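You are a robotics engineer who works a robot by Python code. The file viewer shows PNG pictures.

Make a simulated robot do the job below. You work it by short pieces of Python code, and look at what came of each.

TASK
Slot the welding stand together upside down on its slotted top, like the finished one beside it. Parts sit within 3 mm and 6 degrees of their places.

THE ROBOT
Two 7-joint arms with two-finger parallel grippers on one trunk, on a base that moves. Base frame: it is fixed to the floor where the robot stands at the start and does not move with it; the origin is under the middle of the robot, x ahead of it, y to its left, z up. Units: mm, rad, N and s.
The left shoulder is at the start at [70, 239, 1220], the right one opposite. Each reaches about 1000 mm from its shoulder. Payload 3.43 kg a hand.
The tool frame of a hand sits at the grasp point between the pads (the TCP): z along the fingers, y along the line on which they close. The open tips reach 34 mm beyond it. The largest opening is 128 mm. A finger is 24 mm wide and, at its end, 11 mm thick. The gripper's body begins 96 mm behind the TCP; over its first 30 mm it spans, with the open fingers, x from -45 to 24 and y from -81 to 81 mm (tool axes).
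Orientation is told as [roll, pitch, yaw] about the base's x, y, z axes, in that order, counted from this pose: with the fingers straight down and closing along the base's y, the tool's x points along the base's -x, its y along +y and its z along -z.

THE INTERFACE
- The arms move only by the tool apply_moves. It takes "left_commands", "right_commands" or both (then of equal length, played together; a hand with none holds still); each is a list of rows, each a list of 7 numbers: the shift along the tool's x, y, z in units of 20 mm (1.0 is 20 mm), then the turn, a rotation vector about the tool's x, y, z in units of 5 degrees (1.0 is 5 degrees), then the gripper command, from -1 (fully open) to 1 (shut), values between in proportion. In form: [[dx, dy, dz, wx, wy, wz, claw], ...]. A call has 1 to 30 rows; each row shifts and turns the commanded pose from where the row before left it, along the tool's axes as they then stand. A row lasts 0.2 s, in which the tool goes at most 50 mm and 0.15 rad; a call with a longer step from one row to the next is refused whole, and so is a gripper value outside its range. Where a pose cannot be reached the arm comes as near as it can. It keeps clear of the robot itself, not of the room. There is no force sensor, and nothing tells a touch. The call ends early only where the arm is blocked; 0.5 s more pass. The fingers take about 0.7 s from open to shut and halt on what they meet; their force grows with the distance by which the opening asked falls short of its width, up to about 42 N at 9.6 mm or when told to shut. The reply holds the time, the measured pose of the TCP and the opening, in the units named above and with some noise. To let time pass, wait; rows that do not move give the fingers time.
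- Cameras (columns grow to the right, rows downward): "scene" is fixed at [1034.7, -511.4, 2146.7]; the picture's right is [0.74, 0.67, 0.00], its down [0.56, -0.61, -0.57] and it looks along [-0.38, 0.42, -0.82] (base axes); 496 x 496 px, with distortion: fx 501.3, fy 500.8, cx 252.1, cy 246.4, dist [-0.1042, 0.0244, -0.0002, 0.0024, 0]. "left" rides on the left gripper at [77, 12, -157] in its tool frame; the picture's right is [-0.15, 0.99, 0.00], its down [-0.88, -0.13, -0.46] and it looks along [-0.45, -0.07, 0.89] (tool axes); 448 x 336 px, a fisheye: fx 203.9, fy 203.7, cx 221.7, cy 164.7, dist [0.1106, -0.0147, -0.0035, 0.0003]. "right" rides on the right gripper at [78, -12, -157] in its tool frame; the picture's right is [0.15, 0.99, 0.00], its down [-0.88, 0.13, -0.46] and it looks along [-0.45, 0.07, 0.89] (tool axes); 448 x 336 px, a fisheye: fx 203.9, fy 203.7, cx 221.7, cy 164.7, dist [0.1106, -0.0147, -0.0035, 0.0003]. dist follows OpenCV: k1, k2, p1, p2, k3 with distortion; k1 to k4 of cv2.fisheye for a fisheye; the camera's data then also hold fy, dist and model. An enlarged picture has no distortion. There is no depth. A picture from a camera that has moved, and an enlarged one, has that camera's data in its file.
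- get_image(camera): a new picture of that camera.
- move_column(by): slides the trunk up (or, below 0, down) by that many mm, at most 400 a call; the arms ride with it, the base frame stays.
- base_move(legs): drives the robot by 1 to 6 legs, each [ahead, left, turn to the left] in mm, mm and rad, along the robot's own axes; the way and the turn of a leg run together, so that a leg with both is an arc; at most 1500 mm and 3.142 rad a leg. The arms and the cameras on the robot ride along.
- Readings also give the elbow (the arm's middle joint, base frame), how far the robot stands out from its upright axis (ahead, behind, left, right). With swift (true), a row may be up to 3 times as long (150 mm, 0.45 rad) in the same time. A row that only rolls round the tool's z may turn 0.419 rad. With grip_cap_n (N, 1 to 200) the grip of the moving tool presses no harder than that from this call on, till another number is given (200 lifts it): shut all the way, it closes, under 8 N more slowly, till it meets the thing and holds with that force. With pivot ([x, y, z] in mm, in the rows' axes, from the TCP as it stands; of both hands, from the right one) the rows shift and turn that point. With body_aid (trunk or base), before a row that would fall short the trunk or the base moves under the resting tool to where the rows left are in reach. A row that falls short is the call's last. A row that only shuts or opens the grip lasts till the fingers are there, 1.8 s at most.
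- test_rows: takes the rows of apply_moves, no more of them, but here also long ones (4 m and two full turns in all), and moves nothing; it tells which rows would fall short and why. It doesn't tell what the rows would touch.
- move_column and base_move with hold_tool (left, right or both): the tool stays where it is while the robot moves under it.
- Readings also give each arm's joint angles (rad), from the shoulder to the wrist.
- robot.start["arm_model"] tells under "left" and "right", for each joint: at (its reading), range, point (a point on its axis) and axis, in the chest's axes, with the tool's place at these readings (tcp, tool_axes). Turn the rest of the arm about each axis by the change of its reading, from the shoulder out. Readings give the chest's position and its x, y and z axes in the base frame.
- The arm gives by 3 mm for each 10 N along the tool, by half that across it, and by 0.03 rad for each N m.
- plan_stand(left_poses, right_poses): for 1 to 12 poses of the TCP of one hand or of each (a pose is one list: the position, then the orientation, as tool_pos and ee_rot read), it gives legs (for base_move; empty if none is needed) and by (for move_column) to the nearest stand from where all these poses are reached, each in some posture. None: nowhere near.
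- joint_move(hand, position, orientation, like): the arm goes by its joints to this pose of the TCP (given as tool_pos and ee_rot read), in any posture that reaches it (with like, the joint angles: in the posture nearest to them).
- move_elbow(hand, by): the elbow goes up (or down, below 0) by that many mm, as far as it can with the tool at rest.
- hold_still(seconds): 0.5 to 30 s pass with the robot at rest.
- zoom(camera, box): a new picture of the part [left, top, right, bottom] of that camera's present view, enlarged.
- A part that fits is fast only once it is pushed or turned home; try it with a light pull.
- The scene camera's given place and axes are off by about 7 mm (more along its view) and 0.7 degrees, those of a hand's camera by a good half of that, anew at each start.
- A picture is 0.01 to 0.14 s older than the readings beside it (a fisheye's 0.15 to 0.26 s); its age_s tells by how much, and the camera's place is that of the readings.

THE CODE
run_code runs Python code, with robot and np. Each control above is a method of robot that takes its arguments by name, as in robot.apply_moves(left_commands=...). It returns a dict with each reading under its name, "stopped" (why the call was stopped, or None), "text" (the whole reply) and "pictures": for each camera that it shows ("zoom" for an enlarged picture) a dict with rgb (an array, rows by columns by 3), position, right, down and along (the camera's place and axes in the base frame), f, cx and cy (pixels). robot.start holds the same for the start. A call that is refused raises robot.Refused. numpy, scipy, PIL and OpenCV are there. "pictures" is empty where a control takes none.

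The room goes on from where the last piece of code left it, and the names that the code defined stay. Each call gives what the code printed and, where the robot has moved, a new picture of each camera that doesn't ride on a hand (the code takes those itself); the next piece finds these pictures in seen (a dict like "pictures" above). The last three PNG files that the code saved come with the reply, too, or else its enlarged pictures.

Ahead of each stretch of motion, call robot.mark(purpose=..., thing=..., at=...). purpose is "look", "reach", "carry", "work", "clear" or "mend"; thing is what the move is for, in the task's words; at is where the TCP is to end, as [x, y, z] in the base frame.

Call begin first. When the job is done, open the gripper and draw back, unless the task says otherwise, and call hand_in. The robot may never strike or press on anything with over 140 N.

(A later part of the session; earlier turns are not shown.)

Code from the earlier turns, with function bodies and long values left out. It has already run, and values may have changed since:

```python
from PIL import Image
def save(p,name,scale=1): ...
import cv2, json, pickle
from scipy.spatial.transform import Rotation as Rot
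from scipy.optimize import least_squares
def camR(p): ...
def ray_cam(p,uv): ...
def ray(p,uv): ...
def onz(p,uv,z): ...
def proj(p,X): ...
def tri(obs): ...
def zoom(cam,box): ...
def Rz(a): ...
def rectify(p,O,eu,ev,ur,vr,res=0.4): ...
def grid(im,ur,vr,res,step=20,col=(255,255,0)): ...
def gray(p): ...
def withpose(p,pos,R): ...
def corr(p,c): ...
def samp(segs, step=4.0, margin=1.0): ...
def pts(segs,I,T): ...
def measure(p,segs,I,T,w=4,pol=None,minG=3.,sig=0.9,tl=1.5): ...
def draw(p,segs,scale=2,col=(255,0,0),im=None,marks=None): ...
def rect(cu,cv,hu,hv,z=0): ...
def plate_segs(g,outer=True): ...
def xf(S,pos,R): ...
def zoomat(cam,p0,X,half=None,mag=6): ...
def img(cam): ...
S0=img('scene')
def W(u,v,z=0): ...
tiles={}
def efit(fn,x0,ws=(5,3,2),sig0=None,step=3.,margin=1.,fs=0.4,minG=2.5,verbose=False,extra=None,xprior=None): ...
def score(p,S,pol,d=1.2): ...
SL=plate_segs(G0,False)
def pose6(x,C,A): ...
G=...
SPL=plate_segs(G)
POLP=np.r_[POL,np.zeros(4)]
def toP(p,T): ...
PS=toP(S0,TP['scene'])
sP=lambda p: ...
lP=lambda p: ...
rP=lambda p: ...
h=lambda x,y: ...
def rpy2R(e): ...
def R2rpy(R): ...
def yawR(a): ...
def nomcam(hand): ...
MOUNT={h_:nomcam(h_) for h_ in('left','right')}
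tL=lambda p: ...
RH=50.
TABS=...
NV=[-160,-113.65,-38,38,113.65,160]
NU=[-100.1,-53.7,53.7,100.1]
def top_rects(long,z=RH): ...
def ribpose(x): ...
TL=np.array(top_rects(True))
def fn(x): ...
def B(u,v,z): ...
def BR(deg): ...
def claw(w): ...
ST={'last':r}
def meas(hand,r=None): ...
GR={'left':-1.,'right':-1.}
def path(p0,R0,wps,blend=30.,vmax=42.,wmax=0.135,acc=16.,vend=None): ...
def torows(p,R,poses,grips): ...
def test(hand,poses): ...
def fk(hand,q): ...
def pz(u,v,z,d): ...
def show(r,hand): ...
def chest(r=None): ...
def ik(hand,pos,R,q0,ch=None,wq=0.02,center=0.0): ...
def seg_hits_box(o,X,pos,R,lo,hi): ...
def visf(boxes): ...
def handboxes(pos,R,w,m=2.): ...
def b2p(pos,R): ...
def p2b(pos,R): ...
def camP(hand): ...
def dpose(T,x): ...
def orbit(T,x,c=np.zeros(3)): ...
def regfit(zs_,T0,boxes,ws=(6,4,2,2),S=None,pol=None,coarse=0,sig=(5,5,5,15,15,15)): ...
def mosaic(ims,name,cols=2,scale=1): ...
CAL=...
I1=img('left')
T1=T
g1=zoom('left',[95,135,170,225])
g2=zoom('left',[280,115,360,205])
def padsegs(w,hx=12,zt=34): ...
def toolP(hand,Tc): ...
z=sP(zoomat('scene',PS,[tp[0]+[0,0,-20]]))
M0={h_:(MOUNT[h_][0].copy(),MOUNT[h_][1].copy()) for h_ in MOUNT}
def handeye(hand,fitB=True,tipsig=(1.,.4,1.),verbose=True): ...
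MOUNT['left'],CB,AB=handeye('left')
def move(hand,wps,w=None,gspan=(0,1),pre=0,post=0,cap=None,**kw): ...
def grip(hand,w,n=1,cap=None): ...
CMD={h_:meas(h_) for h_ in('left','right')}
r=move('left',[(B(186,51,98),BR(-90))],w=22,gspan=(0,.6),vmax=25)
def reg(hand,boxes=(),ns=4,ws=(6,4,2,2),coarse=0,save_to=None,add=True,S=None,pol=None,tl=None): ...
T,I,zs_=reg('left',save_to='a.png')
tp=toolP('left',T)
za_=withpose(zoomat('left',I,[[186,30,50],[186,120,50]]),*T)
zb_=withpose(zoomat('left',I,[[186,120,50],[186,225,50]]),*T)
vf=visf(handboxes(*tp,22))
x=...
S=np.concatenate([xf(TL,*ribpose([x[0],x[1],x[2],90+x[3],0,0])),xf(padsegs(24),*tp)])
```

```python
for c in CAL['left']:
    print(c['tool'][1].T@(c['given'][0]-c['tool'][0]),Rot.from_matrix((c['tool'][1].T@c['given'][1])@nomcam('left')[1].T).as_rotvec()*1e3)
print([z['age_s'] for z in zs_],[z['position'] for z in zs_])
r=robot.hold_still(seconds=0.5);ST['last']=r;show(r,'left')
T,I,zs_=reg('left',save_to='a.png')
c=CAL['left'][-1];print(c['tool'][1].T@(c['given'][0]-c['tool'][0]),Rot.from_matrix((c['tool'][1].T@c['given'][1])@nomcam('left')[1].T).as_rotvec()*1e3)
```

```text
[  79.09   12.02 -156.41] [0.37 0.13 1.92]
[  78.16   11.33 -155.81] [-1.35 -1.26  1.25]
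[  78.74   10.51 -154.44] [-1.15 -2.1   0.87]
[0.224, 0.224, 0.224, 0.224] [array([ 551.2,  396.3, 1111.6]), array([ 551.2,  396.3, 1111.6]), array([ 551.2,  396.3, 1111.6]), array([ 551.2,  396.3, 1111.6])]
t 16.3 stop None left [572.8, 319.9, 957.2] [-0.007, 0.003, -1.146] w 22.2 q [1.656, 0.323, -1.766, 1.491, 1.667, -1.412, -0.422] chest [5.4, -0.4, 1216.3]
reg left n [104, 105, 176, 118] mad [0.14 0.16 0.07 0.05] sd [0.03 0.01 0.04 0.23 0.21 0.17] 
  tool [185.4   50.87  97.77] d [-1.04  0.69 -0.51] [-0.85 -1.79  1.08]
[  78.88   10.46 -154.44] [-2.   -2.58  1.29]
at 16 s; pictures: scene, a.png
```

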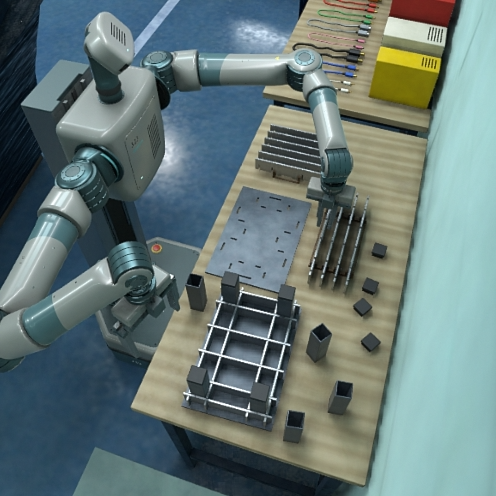

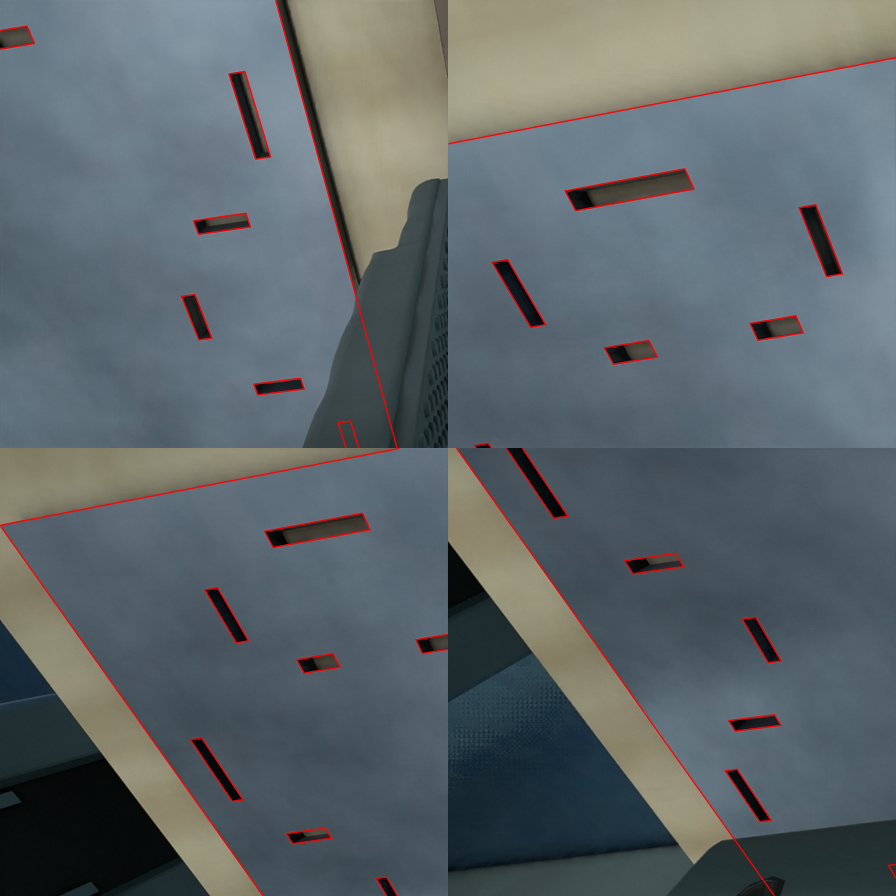

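```python
del CAL['left'][-2]
def givenfit(hand,fitB=True):
    def res(x,raw=False):
        C=CB+x[6:9];A=AB+x[9]*1e-3;r_=[]
        for c in CAL[hand]:
            p,R=c['given'];p=p+R@x[:3];R=R@Rot.from_rotvec(x[3:6]*1e-3).as_matrix()
            tip=MOUNT[hand][1].T@(np.array([0,0,34])-MOUNT[hand][0])
            r_.append(np.r_[c['cam'][0]+c['cam'][1]@tip-Rz(A).T@(p+R@tip-C),Rot.from_matrix(c['cam'][1]@(Rz(A).T@R).T).as_rotvec()*1e3])
        if raw: return np.array(r_)
        return np.r_[(np.array(r_)/[.2,.2,.2,1,1,1]).ravel(),x[:3]/5,x[3:6]/7,x[6:]/(5 if fitB else .01)]
    o=least_squares(res,np.zeros(10));print('given',o.x);print(res(o.x,True));return o.x
givenfit('left');_=handeye('left')
tp=toolP('left',T);vf=visf(handboxes(*tp,22))
za_=withpose(zoomat('left',I,[[186,30,50],[186,120,50]]),*T);zb_=withpose(zoomat('left',I,[[186,120,50],[186,225,50]]),*T)
x,info=efit(lambda x:[(p,xf(TL,*ribpose([x[0],x[1],x[2],90+x[3],0,0])),-np.ones(len(TL)),vf) for p in(za_,zb_)],[186,50,0,0],ws=(12,6,4,2),sig0=[2,2,1,1],verbose=True,margin=.5,step=1.5);print(x)
S=np.concatenate([xf(TL,*ribpose([x[0],x[1],x[2],90+x[3],0,0])),xf(padsegs(24),*tp)])
mosaic([draw(p,S,2) for p in(za_,zb_)],'b.png')
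```

```text
given [-3.22  3.79  3.6  -1.5   4.21  3.26 -0.11 -0.38  0.43  1.21]
[[ 0.01  0.    0.33  0.85 -0.3   0.4 ]
 [ 0.2  -0.36 -1.   -0.95  0.81 -1.03]
 [-0.2   0.36  0.67  0.86 -0.05  0.62]]
handeye [-0.21  0.1   0.01 -5.81 -3.39  2.51  0.57 -0.21  0.13  1.1 ]
[[-0.06  0.29  1.1   0.27  1.36 -0.1 ]
 [ 0.63 -0.73 -0.75 -1.08  0.31 -0.86]
 [-0.57  0.45 -0.35 -0.58 -1.19  0.76]]
n [113, 107] mad [0.23 0.1 ]
[185.67  48.74  -5.55  -0.03]
at 16 s; pictures: b.png
```

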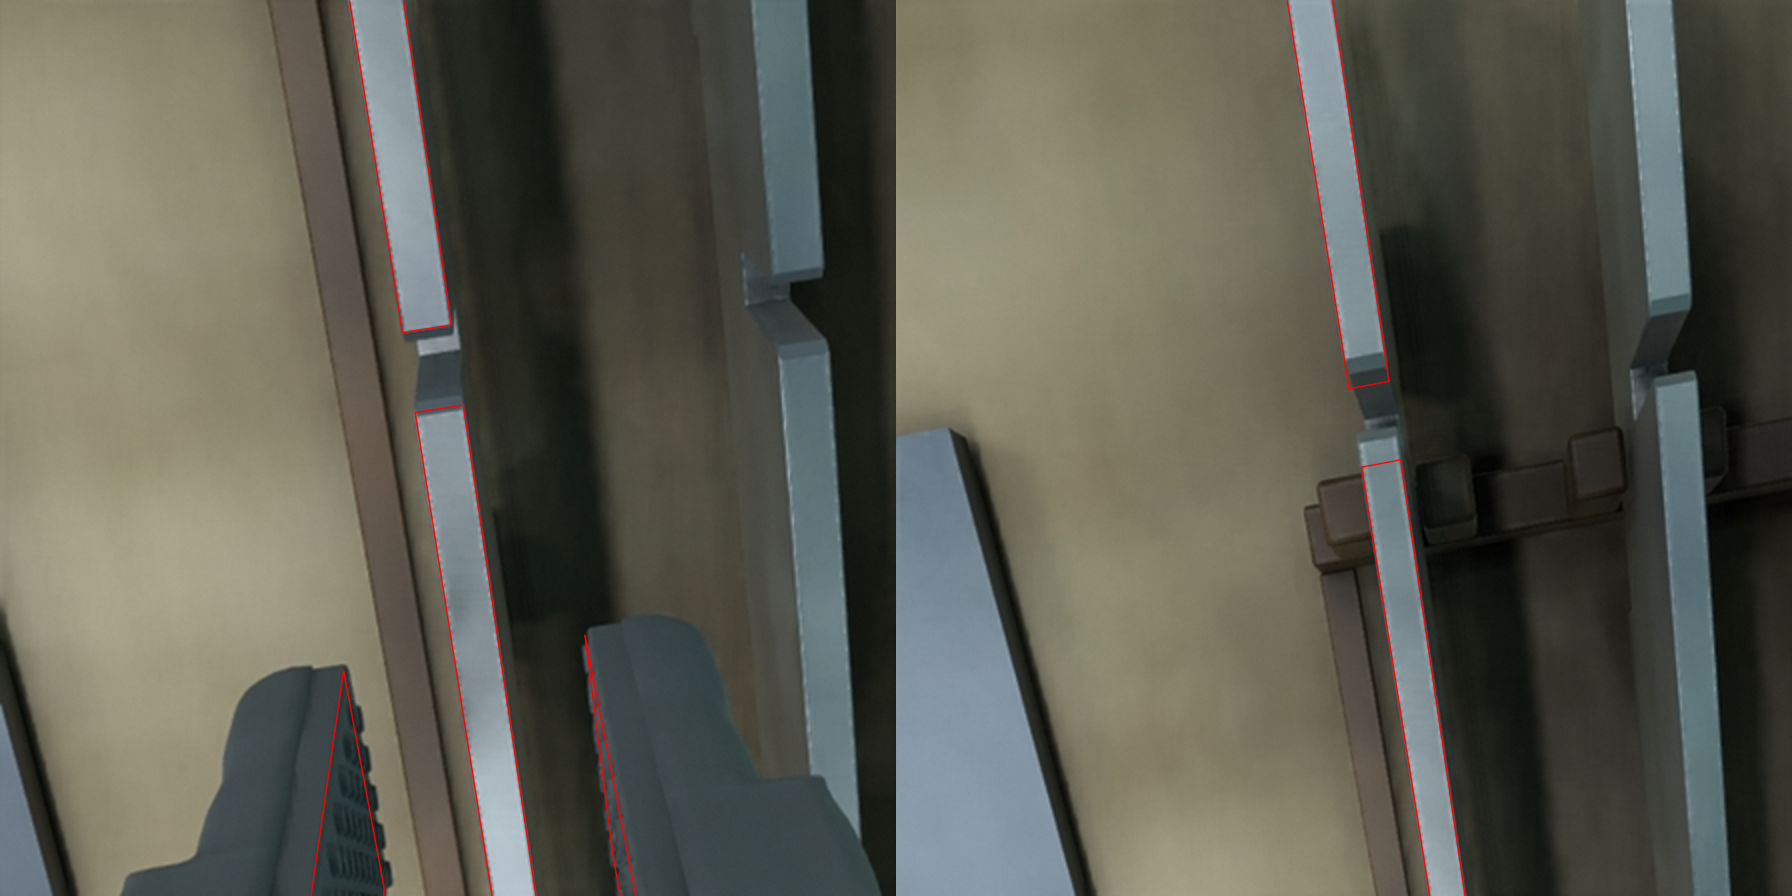

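```python
def top_long(ht=2.5,nw=4.0,z=50,L=175):
    e=[-L]+[v+s*nw for v in NV for s in(-1,1)]+[L];S=[]
    for a,b in zip(e[::2],e[1::2]): S+=rect((a+b)/2,0,(b-a)/2,ht,z)
    return np.array(S)
zc_=withpose(zoomat('left',I,[[186,200,50],[186,228,50]]),*T);zd_=withpose(zoomat('left',I,[[186,20,50],[186,-130,50]]),*T)
VV=(za_,zb_,zc_,zd_)
mk=lambda x:xf(top_long(x[4],x[5]),*ribpose([x[0],x[1],x[2],90+x[3],0,0]))
x,info=efit(lambda x:[(p,mk(x),-np.ones(len(TL)),vf) for p in VV],[186,50,2,0,2.4,4.3],ws=(3,2,2),sig0=[2,2,1,1,1,1],verbose=True,margin=.5,step=1.5);print(x,info['sd'])
mosaic([draw(p,mk(x),2) for p in VV],'b.png')
```

```text
n [109, 108, 58, 56] mad [0.15 0.14 0.14 0.21]
[185.99  49.92   2.02  -0.03   2.38   4.1 ] [0.01 0.02 0.06 0.   0.01 0.02]
at 16 s; pictures: b.png
```

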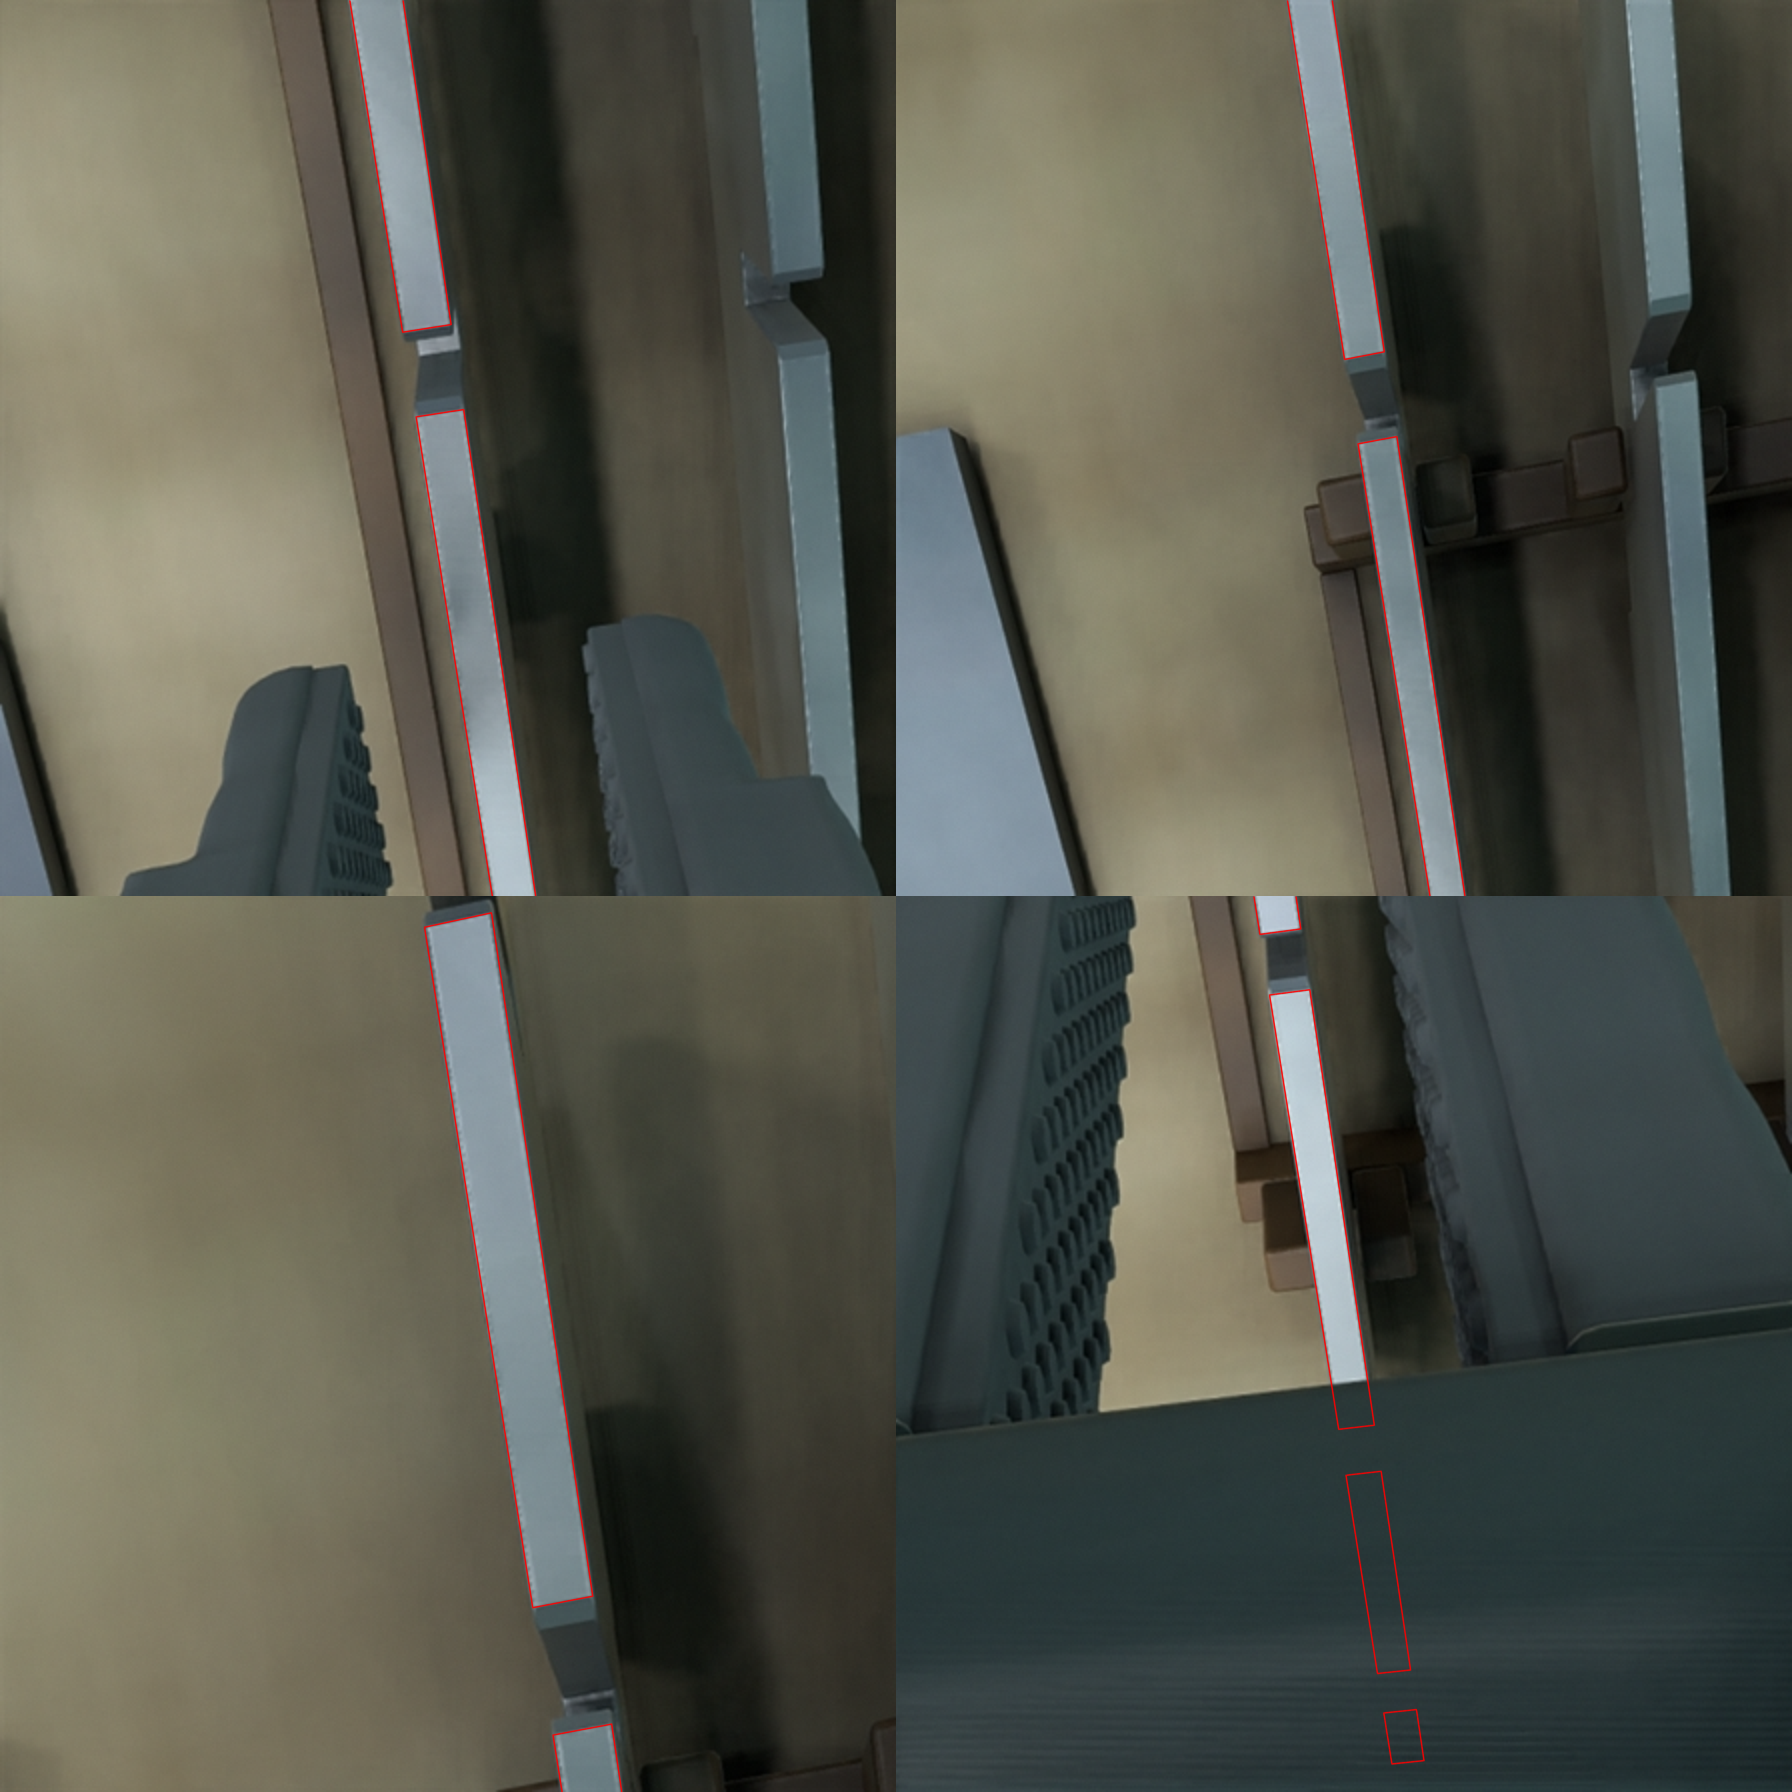

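```python
def PR_(deg): return yawR(np.radians(deg))
def toward(hand,true_now,goal):
    """commanded base pose that takes the true tool pose (plate frame) to goal (plate frame)"""
    p,R=b2p(*CMD[hand]);D=goal[1]@true_now[1].T
    return p2b(p+goal[0]-true_now[0],D@R)
g=toward('left',tp,(np.array([186,50,60.]),PR_(-90)))
r=move('left',[g],vmax=15)
r=grip('left',0)
print(r['text'])
```

```text
t 17.7 rows 4 left P [187.14  49.31  59.18] err [ 0.55 -0.82 -1.05] [ 3.15 -0.79 -0.  ] w 22.2 z 1219.9
t 18.3 grip 4.7 P [186.66  49.2   59.38] err [ 0.06 -0.93 -0.85] [-0.85  2.21 -4.01] None
time_s: 18.3
left_tool_pos: [573.4, 319.1, 918.3]
left_ee_rot: [0.003, -0.003, -1.148]
left_width: 4.7
left_joint angles: [1.611, 0.316, -1.812, 1.482, 1.625, -1.342, -0.419]
left_elbow: [298.1, 515.9, 1227.6]
right_tool_pos: [545.9, -300.0, 1151.7]
right_ee_rot: [0.002, -0.001, 0.13]
right_width: 128.2
right_joint angles: [1.731, 1.531, -1.199, 2.15, -1.258, 2.002, -2.155]
right_elbow: [382.8, -556.3, 1238.2]
left joints allow a turn about the tool's z of: [2.443, -3.665]
trunk travel left (down, up): [-700.0, 240.0]
robot x, y, heading: [-1.7, -3.0, 0.43]
stands out: [719.0, 299.0, 418.0, 742.0]
chest position: [4.8, -1.4, 1219.9]
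chest axes: [[0.9093, 0.4161, -0.0034], [-0.4161, 0.9093, 0.0017], [0.0038, -0.0001, 1.0]]
at 18 s; pictures: scene
```

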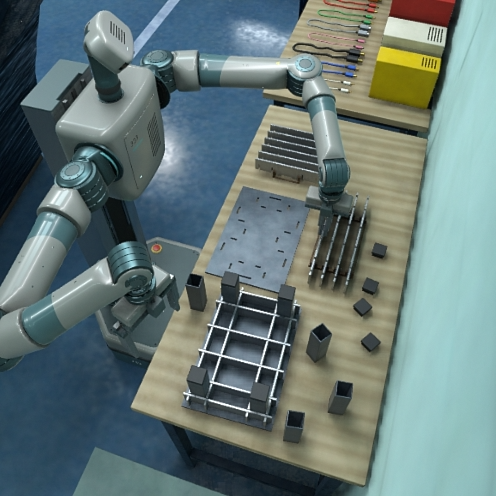

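```python
robot.mark(purpose='carry',thing='inner long rib',at=B(-53.7,0,58).tolist())
p,R=b2p(*CMD['left'])
r=move('left',[p2b(p+[0,0,55],R)+(18,),(B(-53.7,0,115),BR(-90)),(B(-53.7,0,73),BR(-90),14)],blend=[20,25],post=2,vmax=38)
I=img('left');save(I,'a.png',2)
z=zoomat('scene',PS,[[-54,-180,0],[-54,180,60]]);save(z,'b.png',2)
save(img('right'),'c.png',2)
```

```text
t 21.8 rows 17 left P [-54.08  -0.82  71.78] err [-0.38 -0.82 -1.22] [ 1.   -4.   -0.55] w 4.7 z 1216.1
at 22 s; pictures: scene, a.png, b.png, c.png
```

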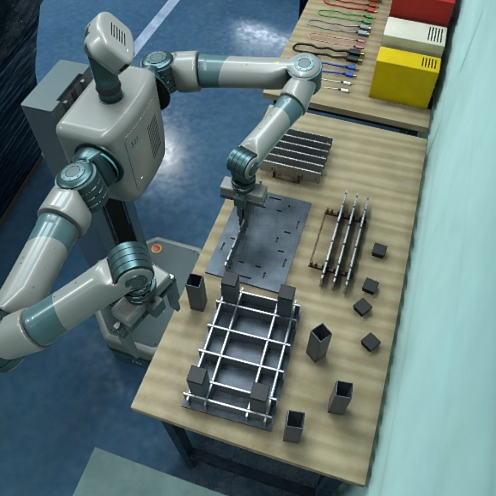

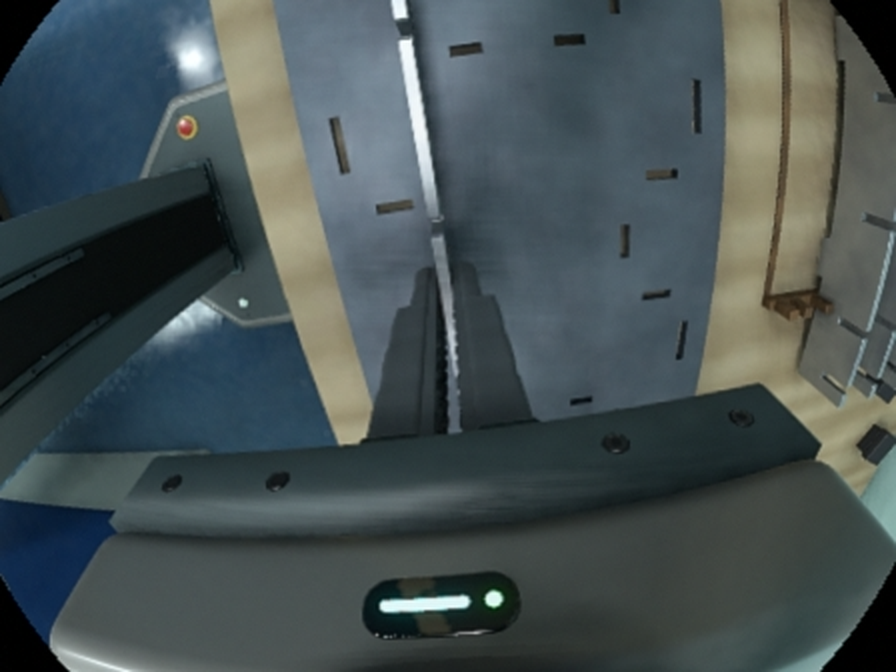

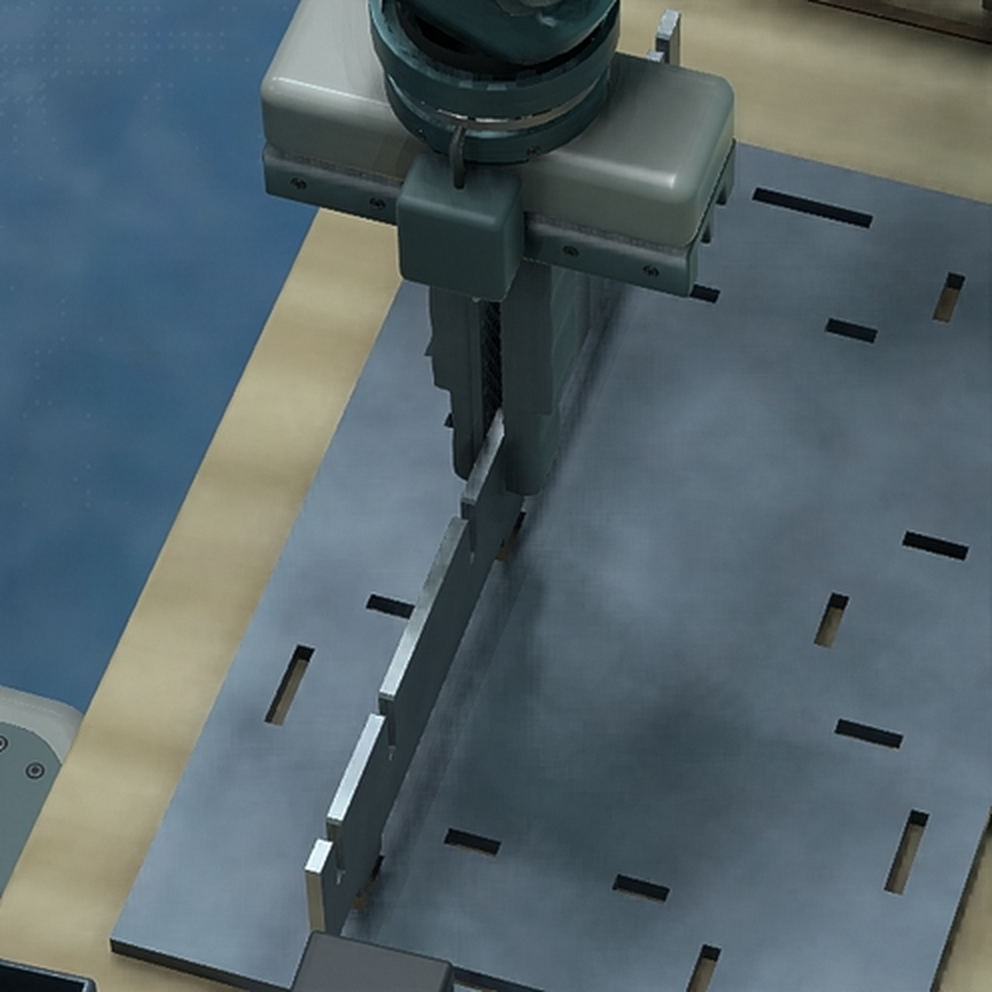

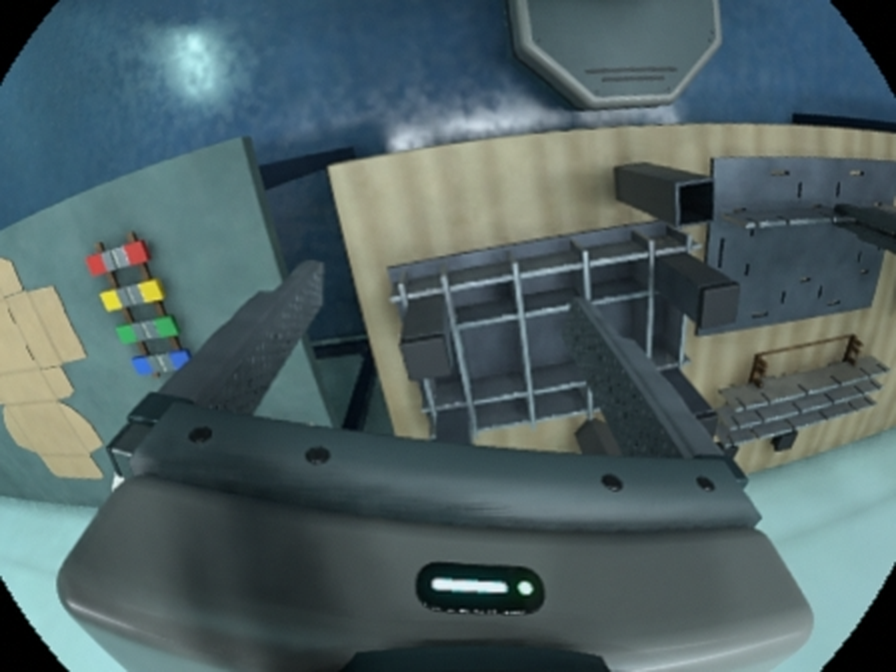

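```python
from matplotlib.path import Path as MPath
```

```text
Traceback (most recent call last):
  File "code29", line 2, in <module>
    from matplotlib.path import Path as MPath
ModuleNotFoundError: No module named 'matplotlib'
at 22 s; pictures: none, as the robot has not moved
```

```python
def profile(kind,TD=7.5,ch=1.3,nd=25.2,tc=1.3):
    long=kind in('inner','outer');L=175 if long else 115;P=[(-L,0)]
    feats=[(c,'t',l) for c,l in TABS[kind]]+([] if long else [(c,'n',2.8) for c in NU])
    for c,k,l in sorted(feats):
        if k=='t': P+=[(c-l,0),(c-l,-TD+tc),(c-l+tc,-TD),(c+l-tc,-TD),(c+l,-TD+tc),(c+l,0)]
        else: P+=[(c-l-ch,0),(c-l,ch),(c-l,nd),(c+l,nd),(c+l,ch),(c+l+ch,0)]
    P+=[(L,0),(L,RH)]
    if long:
        for c in NV[::-1]: P+=[(c+2.8+ch,RH),(c+2.8,RH-ch),(c+2.8,RH-nd),(c-2.8,RH-nd),(c-2.8,RH-ch),(c-2.8-ch,RH)]
    P+=[(-L,RH)]
    return np.array(P,float)   # counter-clockwise in (x,z)
def inpoly(P,Q):
    x,z=Q[:,0][:,None],Q[:,1][:,None];a=P[None];b=np.roll(P,-1,0)[None]
    c=((a[...,1]>z)!=(b[...,1]>z))&(x<(b[...,0]-a[...,0])*(z-a[...,1])/(b[...,1]-a[...,1]+1e-12)+a[...,0])
    return c.sum(1)%2==1
def rib_occ(P,T,o,X,ht=2.5,eps=0.6):
    a=(X-T[0])@T[1];d=(o-T[0])@T[1]-a;d/=np.linalg.norm(d,axis=1)[:,None];dy=np.where(np.abs(d[:,1])<1e-6,1e-6,d[:,1])
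    t1=(-ht+.15-a[:,1])/dy;t2=(ht-.15-a[:,1])/dy;tn=np.maximum(np.minimum(t1,t2),eps);tf=np.minimum(np.maximum(t1,t2),tn+90)
    occ=np.zeros(len(X),bool)
    for f in np.linspace(0,1,12):
        t=tn+(tf-tn)*f;Q=a+d*t[:,None];occ|=(tf>tn)&inpoly(P,Q[:,[0,2]])
    return occ
def rib_edges(kind,T,o,minlen=3.,ht=2.42):
    P=profile(kind);c=(np.array(o)-T[0])@T[1];S=[];pol=[];n=len(P);side=np.sign(c[1]) if abs(c[1])>ht else 0
    fr=[]
    for i in range(n):
        a,b=P[i],P[(i+1)%n];t=b-a;nn=np.array([t[1],-t[0]]);fr.append(nn@(c[[0,2]]-a)>0)
    for i in range(n):
        a,b=P[i],P[(i+1)%n];top=a[1]==RH and b[1]==RH
        if np.linalg.norm(b-a)>=minlen:
            for s in(-1,1):
                if fr[i] or s==side:
                    A,B_=[a[0],s*ht,a[1]],[b[0],s*ht,b[1]]
                    if top and s<0: A,B_=B_,A
                    S.append([A,B_]);pol.append(-1 if top else 0)
        if top and fr[i]:
            S+=[[[a[0],-ht,RH],[a[0],ht,RH]],[[b[0],ht,RH],[b[0],-ht,RH]]];pol+=[-1,-1]
    return np.array(S,float),np.array(pol)
def ribbox(T,long=True,m=3.): L=175 if long else 115;return (T[0],T[1],[-L-m,-2.5-m,-8-m],[L+m,2.5+m,50+m])
def vis_rib(kind,T,boxes):
    P=profile(kind);vb=visf(boxes)
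    return lambda p,X: vb(p,X)&~rib_occ(P,T,np.array(p['position']),X)
def drawv(p,S,vf,scale=2,im=None,col=(255,0,0)):
    I,T=samp(S,1.5,0.);X=pts(S,I,T);X=X[vf(p,X)] if vf else X
    if im is None: im=np.array(Image.fromarray(p['rgb']).resize((p['rgb'].shape[1]*scale,p['rgb'].shape[0]*scale),Image.BICUBIC))
    X=X[((X-p['position'])@np.array(p['along']))>10]
    if len(X):
        for m in (proj(p,X)+.5)*scale-.5:
            if np.abs(m).max()<1e4: cv2.circle(im,tuple(np.round(m*16).astype(int)),10,col,-1,cv2.LINE_AA,4)
    return im
MOUNT['right']=(np.array([77.5,-12,-157.]),nomcam('right')[1])
m=b2p(*meas('left'));Tr=(m[0]+[0,0.5,-57.5],Rz(np.pi/2))
T,I,zs_=reg('left',boxes=[ribbox(Tr)],save_to='a.png');TLc=T;tp=toolP('left',T)
Tr=(tp[0]+tp[1]@[0,0,57.5],tp[1]@np.diag([1,-1,-1.]))
hb=handboxes(*tp,5)
zz=[withpose(zoomat('left',I,[[-54,v,30]]),*T) for v in(150,100,55,10)]
ims=[]
for p in zz:
    S,pol=rib_edges('inner',Tr,p['position']);im=drawv(p,xf(S,*Tr),vis_rib('inner',Tr,hb));ims.append(drawv(p,SL,vis_rib('inner',Tr,hb),im=im,col=(0,255,0)))
mosaic(ims,'b.png')
```

```text
reg left n [68, 90, 54, 34] mad [0.07 0.1  0.11 0.38] sd [0.02 0.02 0.04 0.35 0.5  0.18] 
  tool [-54.05  -0.01  72.92] d [0.03 0.81 1.14] [-1.8   0.78 -0.01]
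at 22 s; pictures: a.png, b.png
```

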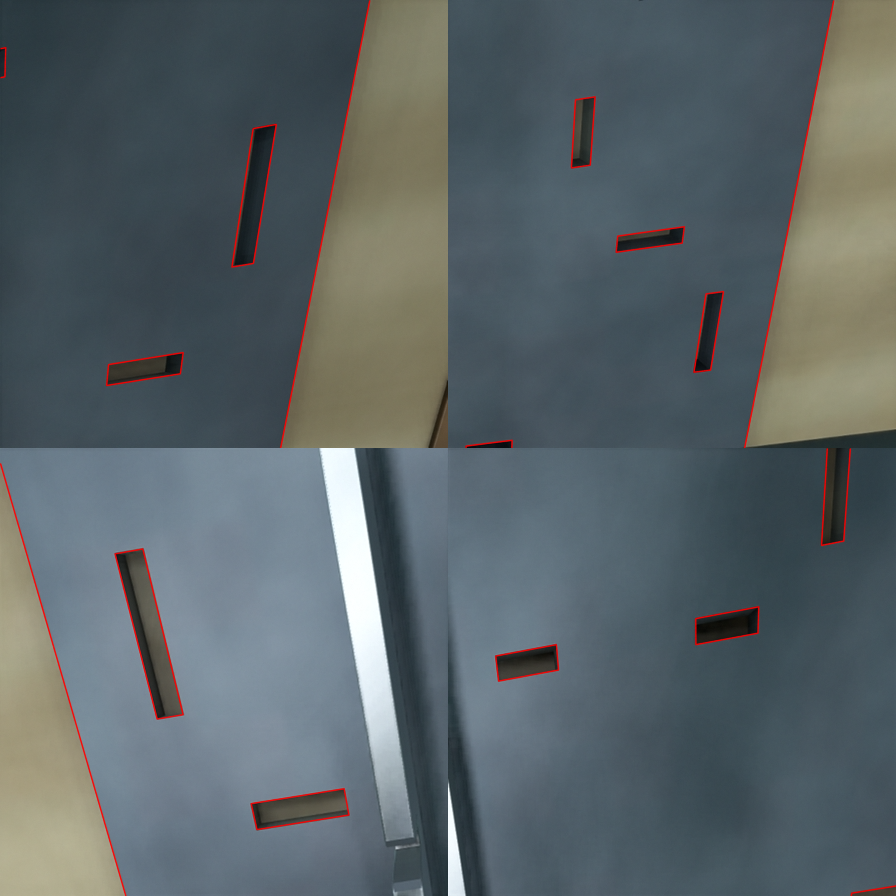

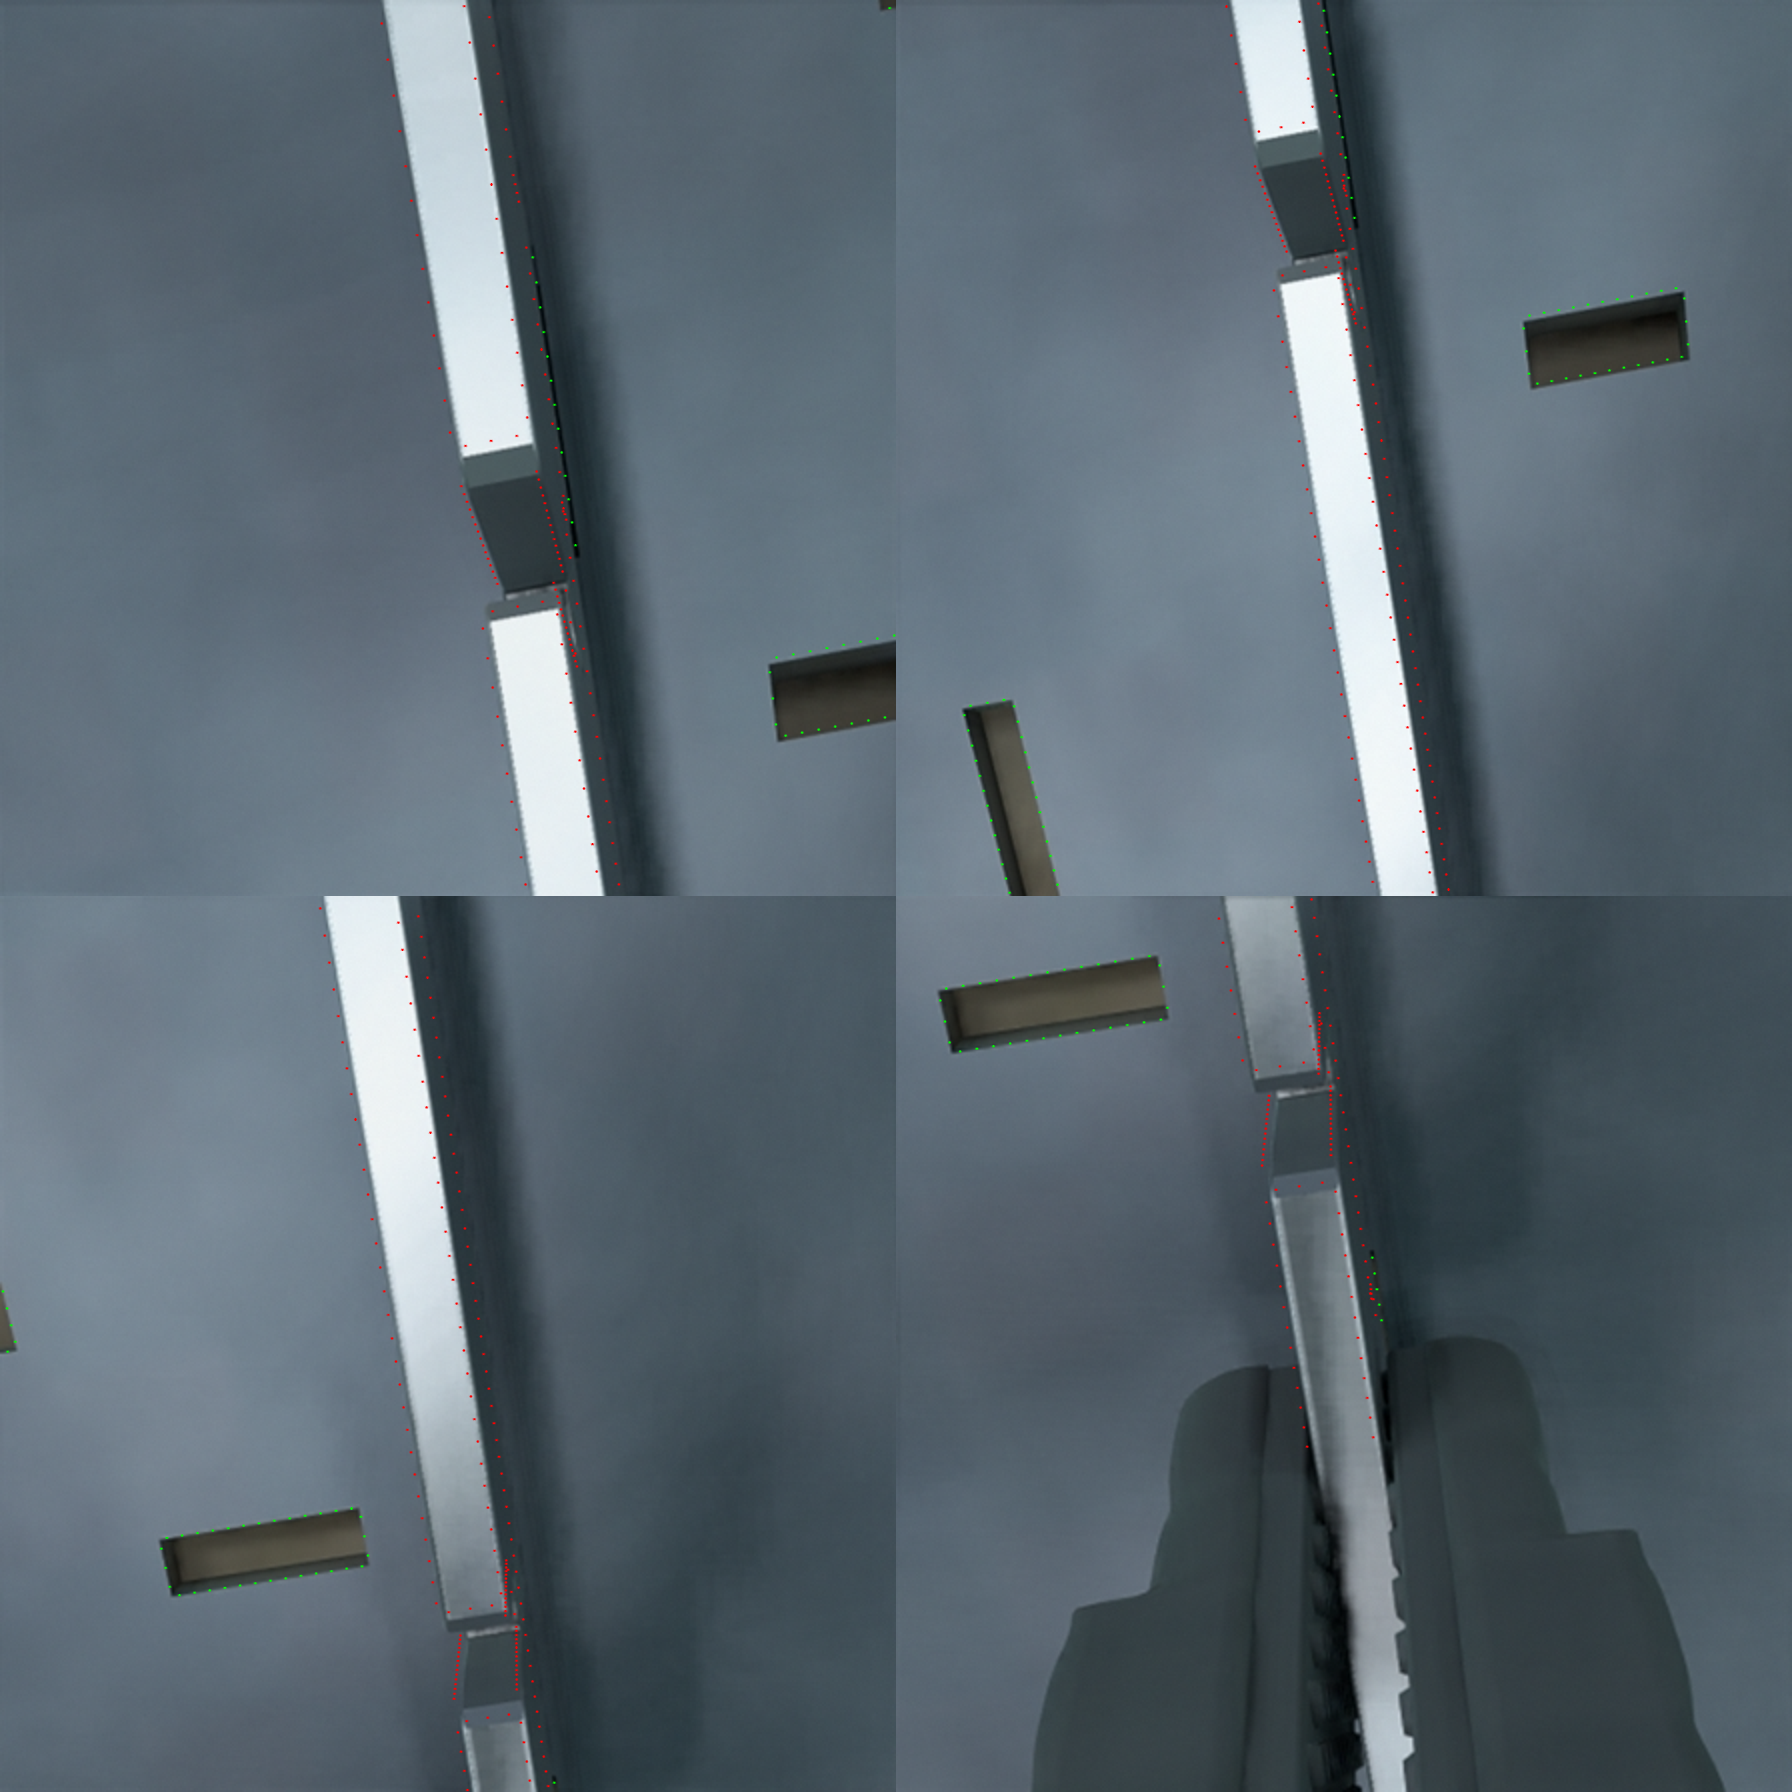

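```python
bxs=hb+[ribbox(Tr)]
zh=zs_+zz+[zoomat('left',I,[[u,v,0]]) for u,v in[(0,150),(50,140),(-100,150),(110,150),(30,-110)]]
PR1=img('right');TR0=camP('right')
zr_=[zoomat('right',withpose(PR1,*TR0),[[u+du,v+dv,0] for du in(-60,60) for dv in(-80,80)]) for u in(-60,60) for v in(-90,90)]
TRc,x,info=regfit(zr_,TR0,bxs,coarse=9,sig=(10,10,10,20,20,20));print(x,info['n'],np.round(info['mad'],2))
CAL['right'].append(dict(tool=meas('right'),given=(np.array(PR1['position']),camR(PR1)),cam=TRc))
TS=(PS['position'],camR(PS))
zsn=[zoomat('scene',PS,[[u,v,0]]) for u,v in[(-30,-90),(40,90)]]
keys=list(G);keys.remove('b');keys.remove('a')
vf=visf(bxs)
def fn(x):
    g=dict(G);g.update(zip(keys,x[18:]));S=plate_segs(g)
    return [(withpose(z,*orbit(TLc,x[:6])),S,POLP,vf) for z in zh]+[(withpose(z,*orbit(TRc,x[6:12])),S,POLP,vf) for z in zr_]+[(withpose(z,*orbit(TS,x[12:18])),S,POLP) for z in tiles['scene']]
x,info=efit(fn,np.r_[np.zeros(18),[G[k] for k in keys]],ws=(4,3,2),sig0=np.r_[[5,5,5,10,10,10]*3,np.ones(len(keys))],verbose=True)
print(x[:18].reshape(3,6));print(dict(zip(keys,np.round(x[18:],2).tolist())))
```

```text
[-1.84  0.96  2.1   2.04  2.41  3.54] [258, 246, 246, 267] [0.12 0.21 0.18 0.06]
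n [60, 90, 55, 34, 6, 22, 15, 14, 20, 28, 23, 35, 0, 268, 246, 246, 267, 243, 327, 296, 301] mad [0.07 0.06 0.11 0.18 0.18 0.13 0.12 0.17 0.23 0.2  0.06 0.07 0.   0.16 0.22 0.19 0.08 0.14 0.1  0.14 0.15]
[[ 0.01  0.03  0.02 -0.31  0.36 -0.26]
 [-0.    0.03 -0.03 -0.01 -0.12 -0.08]
 [-0.05  0.17 -0.24  0.18  0.06  0.01]]
{'ui': 53.7, 'uo': 100.0, 'v1': 37.99, 'v2': 113.67, 'v3': 159.94, 'w': 2.85, 'ti': 136.99, 'li': 10.35, 'to': 75.99, 'lo': 15.33, 'c1': 76.98, 'l1': 10.36, 'c2': 27.01, 'l2': 8.37, 'l3': 20.32}
at 22 s; pictures: 129_zoom.png, 130_zoom.png, 131_zoom.png
```

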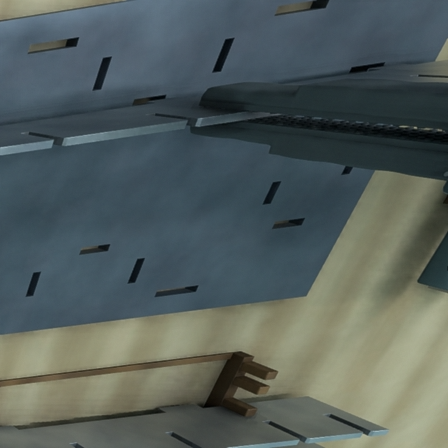

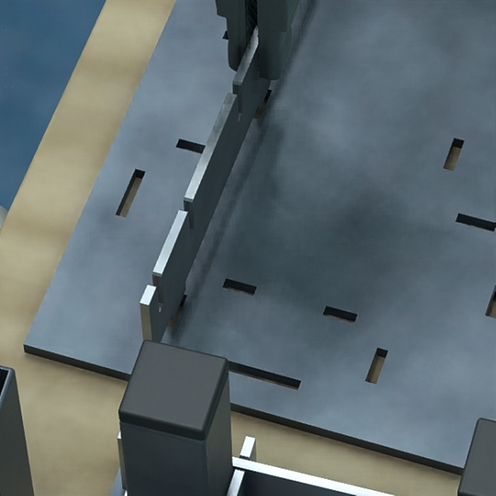

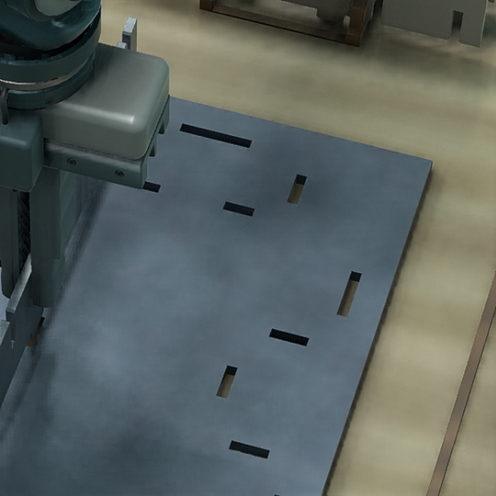

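```python
G=dict(a=120,b=180,ui=53.7,uo=100.,v1=38,v2=113.7,v3=160,w=2.85,ti=137,li=10.35,to=76,lo=15.35,c1=77,l1=10.35,c2=27,l2=8.35,l3=20.35)
SPL=plate_segs(G);SL=plate_segs(G,False);NV=[-160,-113.7,-38,38,113.7,160];NU=[-100,-53.7,53.7,100]
TABS=dict(inner=[(-137,10),(0,10),(137,10)],outer=[(-76,15),(76,15)],c1=[(-77,10),(77,10)],c2=[(-27,8),(27,8)],c3=[(0,20)])
TLc,x,info=regfit(zh,TLc,bxs,ws=(3,2,2));print(x,np.round(info['mad'],2))
TRc,x,info=regfit(zr_,TRc,bxs,ws=(2,2));print(x)
TS,x,info=regfit(tiles['scene'],TS,[],ws=(2,2));print(x);PS=withpose(S0,*TS)
def dT(T,x): return T[0]+np.array(x[:3]),Rot.from_rotvec(np.array(x[3:6])*1e-3).as_matrix()@T[1]
def fitrib(kind,T0,views,boxes,ws=(5,3,2,1.5),sig=(1,2,2,10,10,10),toponly_first=True):
    x=np.zeros(6)
    for k,w in enumerate(ws):
        Tc=dT(T0,x);E=[rib_edges(kind,Tc,p['position']) for p in views];vf=vis_rib(kind,Tc,boxes)
        if k==0 and toponly_first: E=[(S[pol!=0],pol[pol!=0]) for S,pol in E]
        x,info=efit(lambda x:[(p,xf(S,*dT(T0,x)),pol,vf) for p,(S,pol) in zip(views,E)],x,ws=(w,),sig0=sig,xprior=np.zeros(6),step=1.5,margin=.7,minG=1.5)
    return dT(T0,x),info
def ribrep(T,long=True):
    R0_=Rz(np.pi/2) if long else np.eye(3)
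    return np.r_[T[0],Rot.from_matrix(T[1]@R0_.T).as_rotvec()*1e3]
def ribdraw(kind,T,views,boxes,name,scale=2,cols=2):
    ims=[];vf=vis_rib(kind,T,boxes)
    for p in views:
        S,pol=rib_edges(kind,T,p['position']);im=drawv(p,xf(S,*T),vf,scale);ims.append(drawv(p,SL,vf,scale,im=im,col=(0,255,0)))
    mosaic(ims,name,cols)
vh=[withpose(z,*TLc) for z in zz];vs=[withpose(zsn[0],*TS)]
vr=[withpose(zoomat('right',withpose(PR1,*TRc),[[-54,v,30]]),*TRc) for v in(-120,60)]
for nm,V in dict(hand=vh,scene=vs,right=vr,all=vh+vs+vr).items():
    Tq,info=fitrib('inner',Tr,V,hb);print(nm,ribrep(Tq),info['n'],np.round(info['mad'],2),info['sd'])
ribdraw('inner',Tq,[vh[0],vh[3],vs[0],vr[0]],hb,'a.png')
```

```text
[ 0.01  0.06  0.04 -0.38  0.52 -0.29] [0.07 0.06 0.14 0.14 0.16 0.12 0.18 0.2  0.27 0.21 0.05 0.07 0.  ]
[-0.    0.01 -0.01  0.06  0.    0.03]
[-0.04  0.13 -0.19  0.29 -0.04 -0.01]
hand [-49.65  -1.08  13.53  -2.7  -79.76   0.54] [79, 115, 112, 63] [0.49 0.43 0.45 0.41] [0.02 0.09 0.28 2.57 0.33 0.24]
scene [-53.74  -0.45  13.57   1.31  -1.26   1.59] [412] [0.1] [0.29 0.89 1.17 2.04 0.59 0.56]
right [-52.18   0.55  13.19   3.1   -4.39   2.53] [444, 256] [0.13 0.16] [0.12 0.59 0.45 1.4  0.6  0.42]
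all [-48.45  -1.09  15.12  -7.71 -97.9    3.28] [76, 97, 94, 52, 265, 272, 169] [0.64 0.36 0.61 1.07 0.16 0.33 0.25] [0.02 0.03 0.05 0.48 0.34 0.07]
at 22 s; pictures: a.png
```

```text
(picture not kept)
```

```python
def dT(T,x,c=50.):
    piv=T[0]+T[1]@[0,0,c];Rr=Rot.from_rotvec(T[1]@np.array(x[3:6])*1e-3).as_matrix()
    return piv+T[1]@np.array(x[:3])+Rr@(T[0]-piv),Rr@T[1]
def fitrib(kind,T0,views,boxes,ws=(8,4,2.5,1.5),sig=(1,1,1,3,3,5),ntop=2):
    x=np.zeros(6)
    for k,w in enumerate(ws):
        Tc=dT(T0,x);E=[rib_edges(kind,Tc,p['position']) for p in views];vf=vis_rib(kind,Tc,boxes);sg=list(sig)
        if k<ntop: E=[(S[pol!=0],pol[pol!=0]) for S,pol in E];sg[3]=.01
        x,info=efit(lambda x:[(p,xf(S,*dT(T0,x)),pol,vf) for p,(S,pol) in zip(views,E)],x,ws=(w,),sig0=sg,xprior=np.zeros(6),step=1.5,margin=.7,minG=(4 if k<ntop else 1.5))
    return dT(T0,x),info
Tr2=(Tr[0]+[0,-.5,-1.5],Tr[1])
for nm,V in dict(hand=vh,scene=vs,right=vr,all=vh+vs+vr,hs=vh+vs).items():
    Tq,info=fitrib('inner',Tr2,V,hb);print(nm,ribrep(Tq),info['n'],np.round(info['mad'],2),info['sd'])
ribdraw('inner',Tq,[vh[0],vh[3],vs[0],vr[0]],hb,'a.png')
```

```text
hand [-53.4    0.22  12.32  -0.13  -5.06   0.41] [124, 138, 111, 69] [0.3  0.26 0.36 0.45] [0.03 0.01 0.17 0.2  2.05 0.13]
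scene [-53.74  -0.52  13.57   0.71  -1.31   1.71] [412] [0.1] [0.5  0.19 0.72 0.55 1.55 0.43]
right [-52.27   0.1   13.48   1.94  -4.6    2.2 ] [444, 255] [0.13 0.16] [0.44 0.11 0.38 0.58 1.23 0.36]
all [-53.12  -0.65  16.16   2.23  -2.87   1.83] [122, 138, 120, 80, 394, 428, 261] [0.26 0.4  0.87 1.2  0.2  0.36 0.27] [0.03 0.01 0.04 0.21 0.47 0.06]
hs [-53.44  -0.07  14.37   7.39  -2.92  -0.46] [123, 140, 116, 66, 408] [0.29 0.4  0.63 0.19 0.12] [0.03 0.01 0.09 0.2  0.6  0.07]
at 22 s; pictures: a.png
```

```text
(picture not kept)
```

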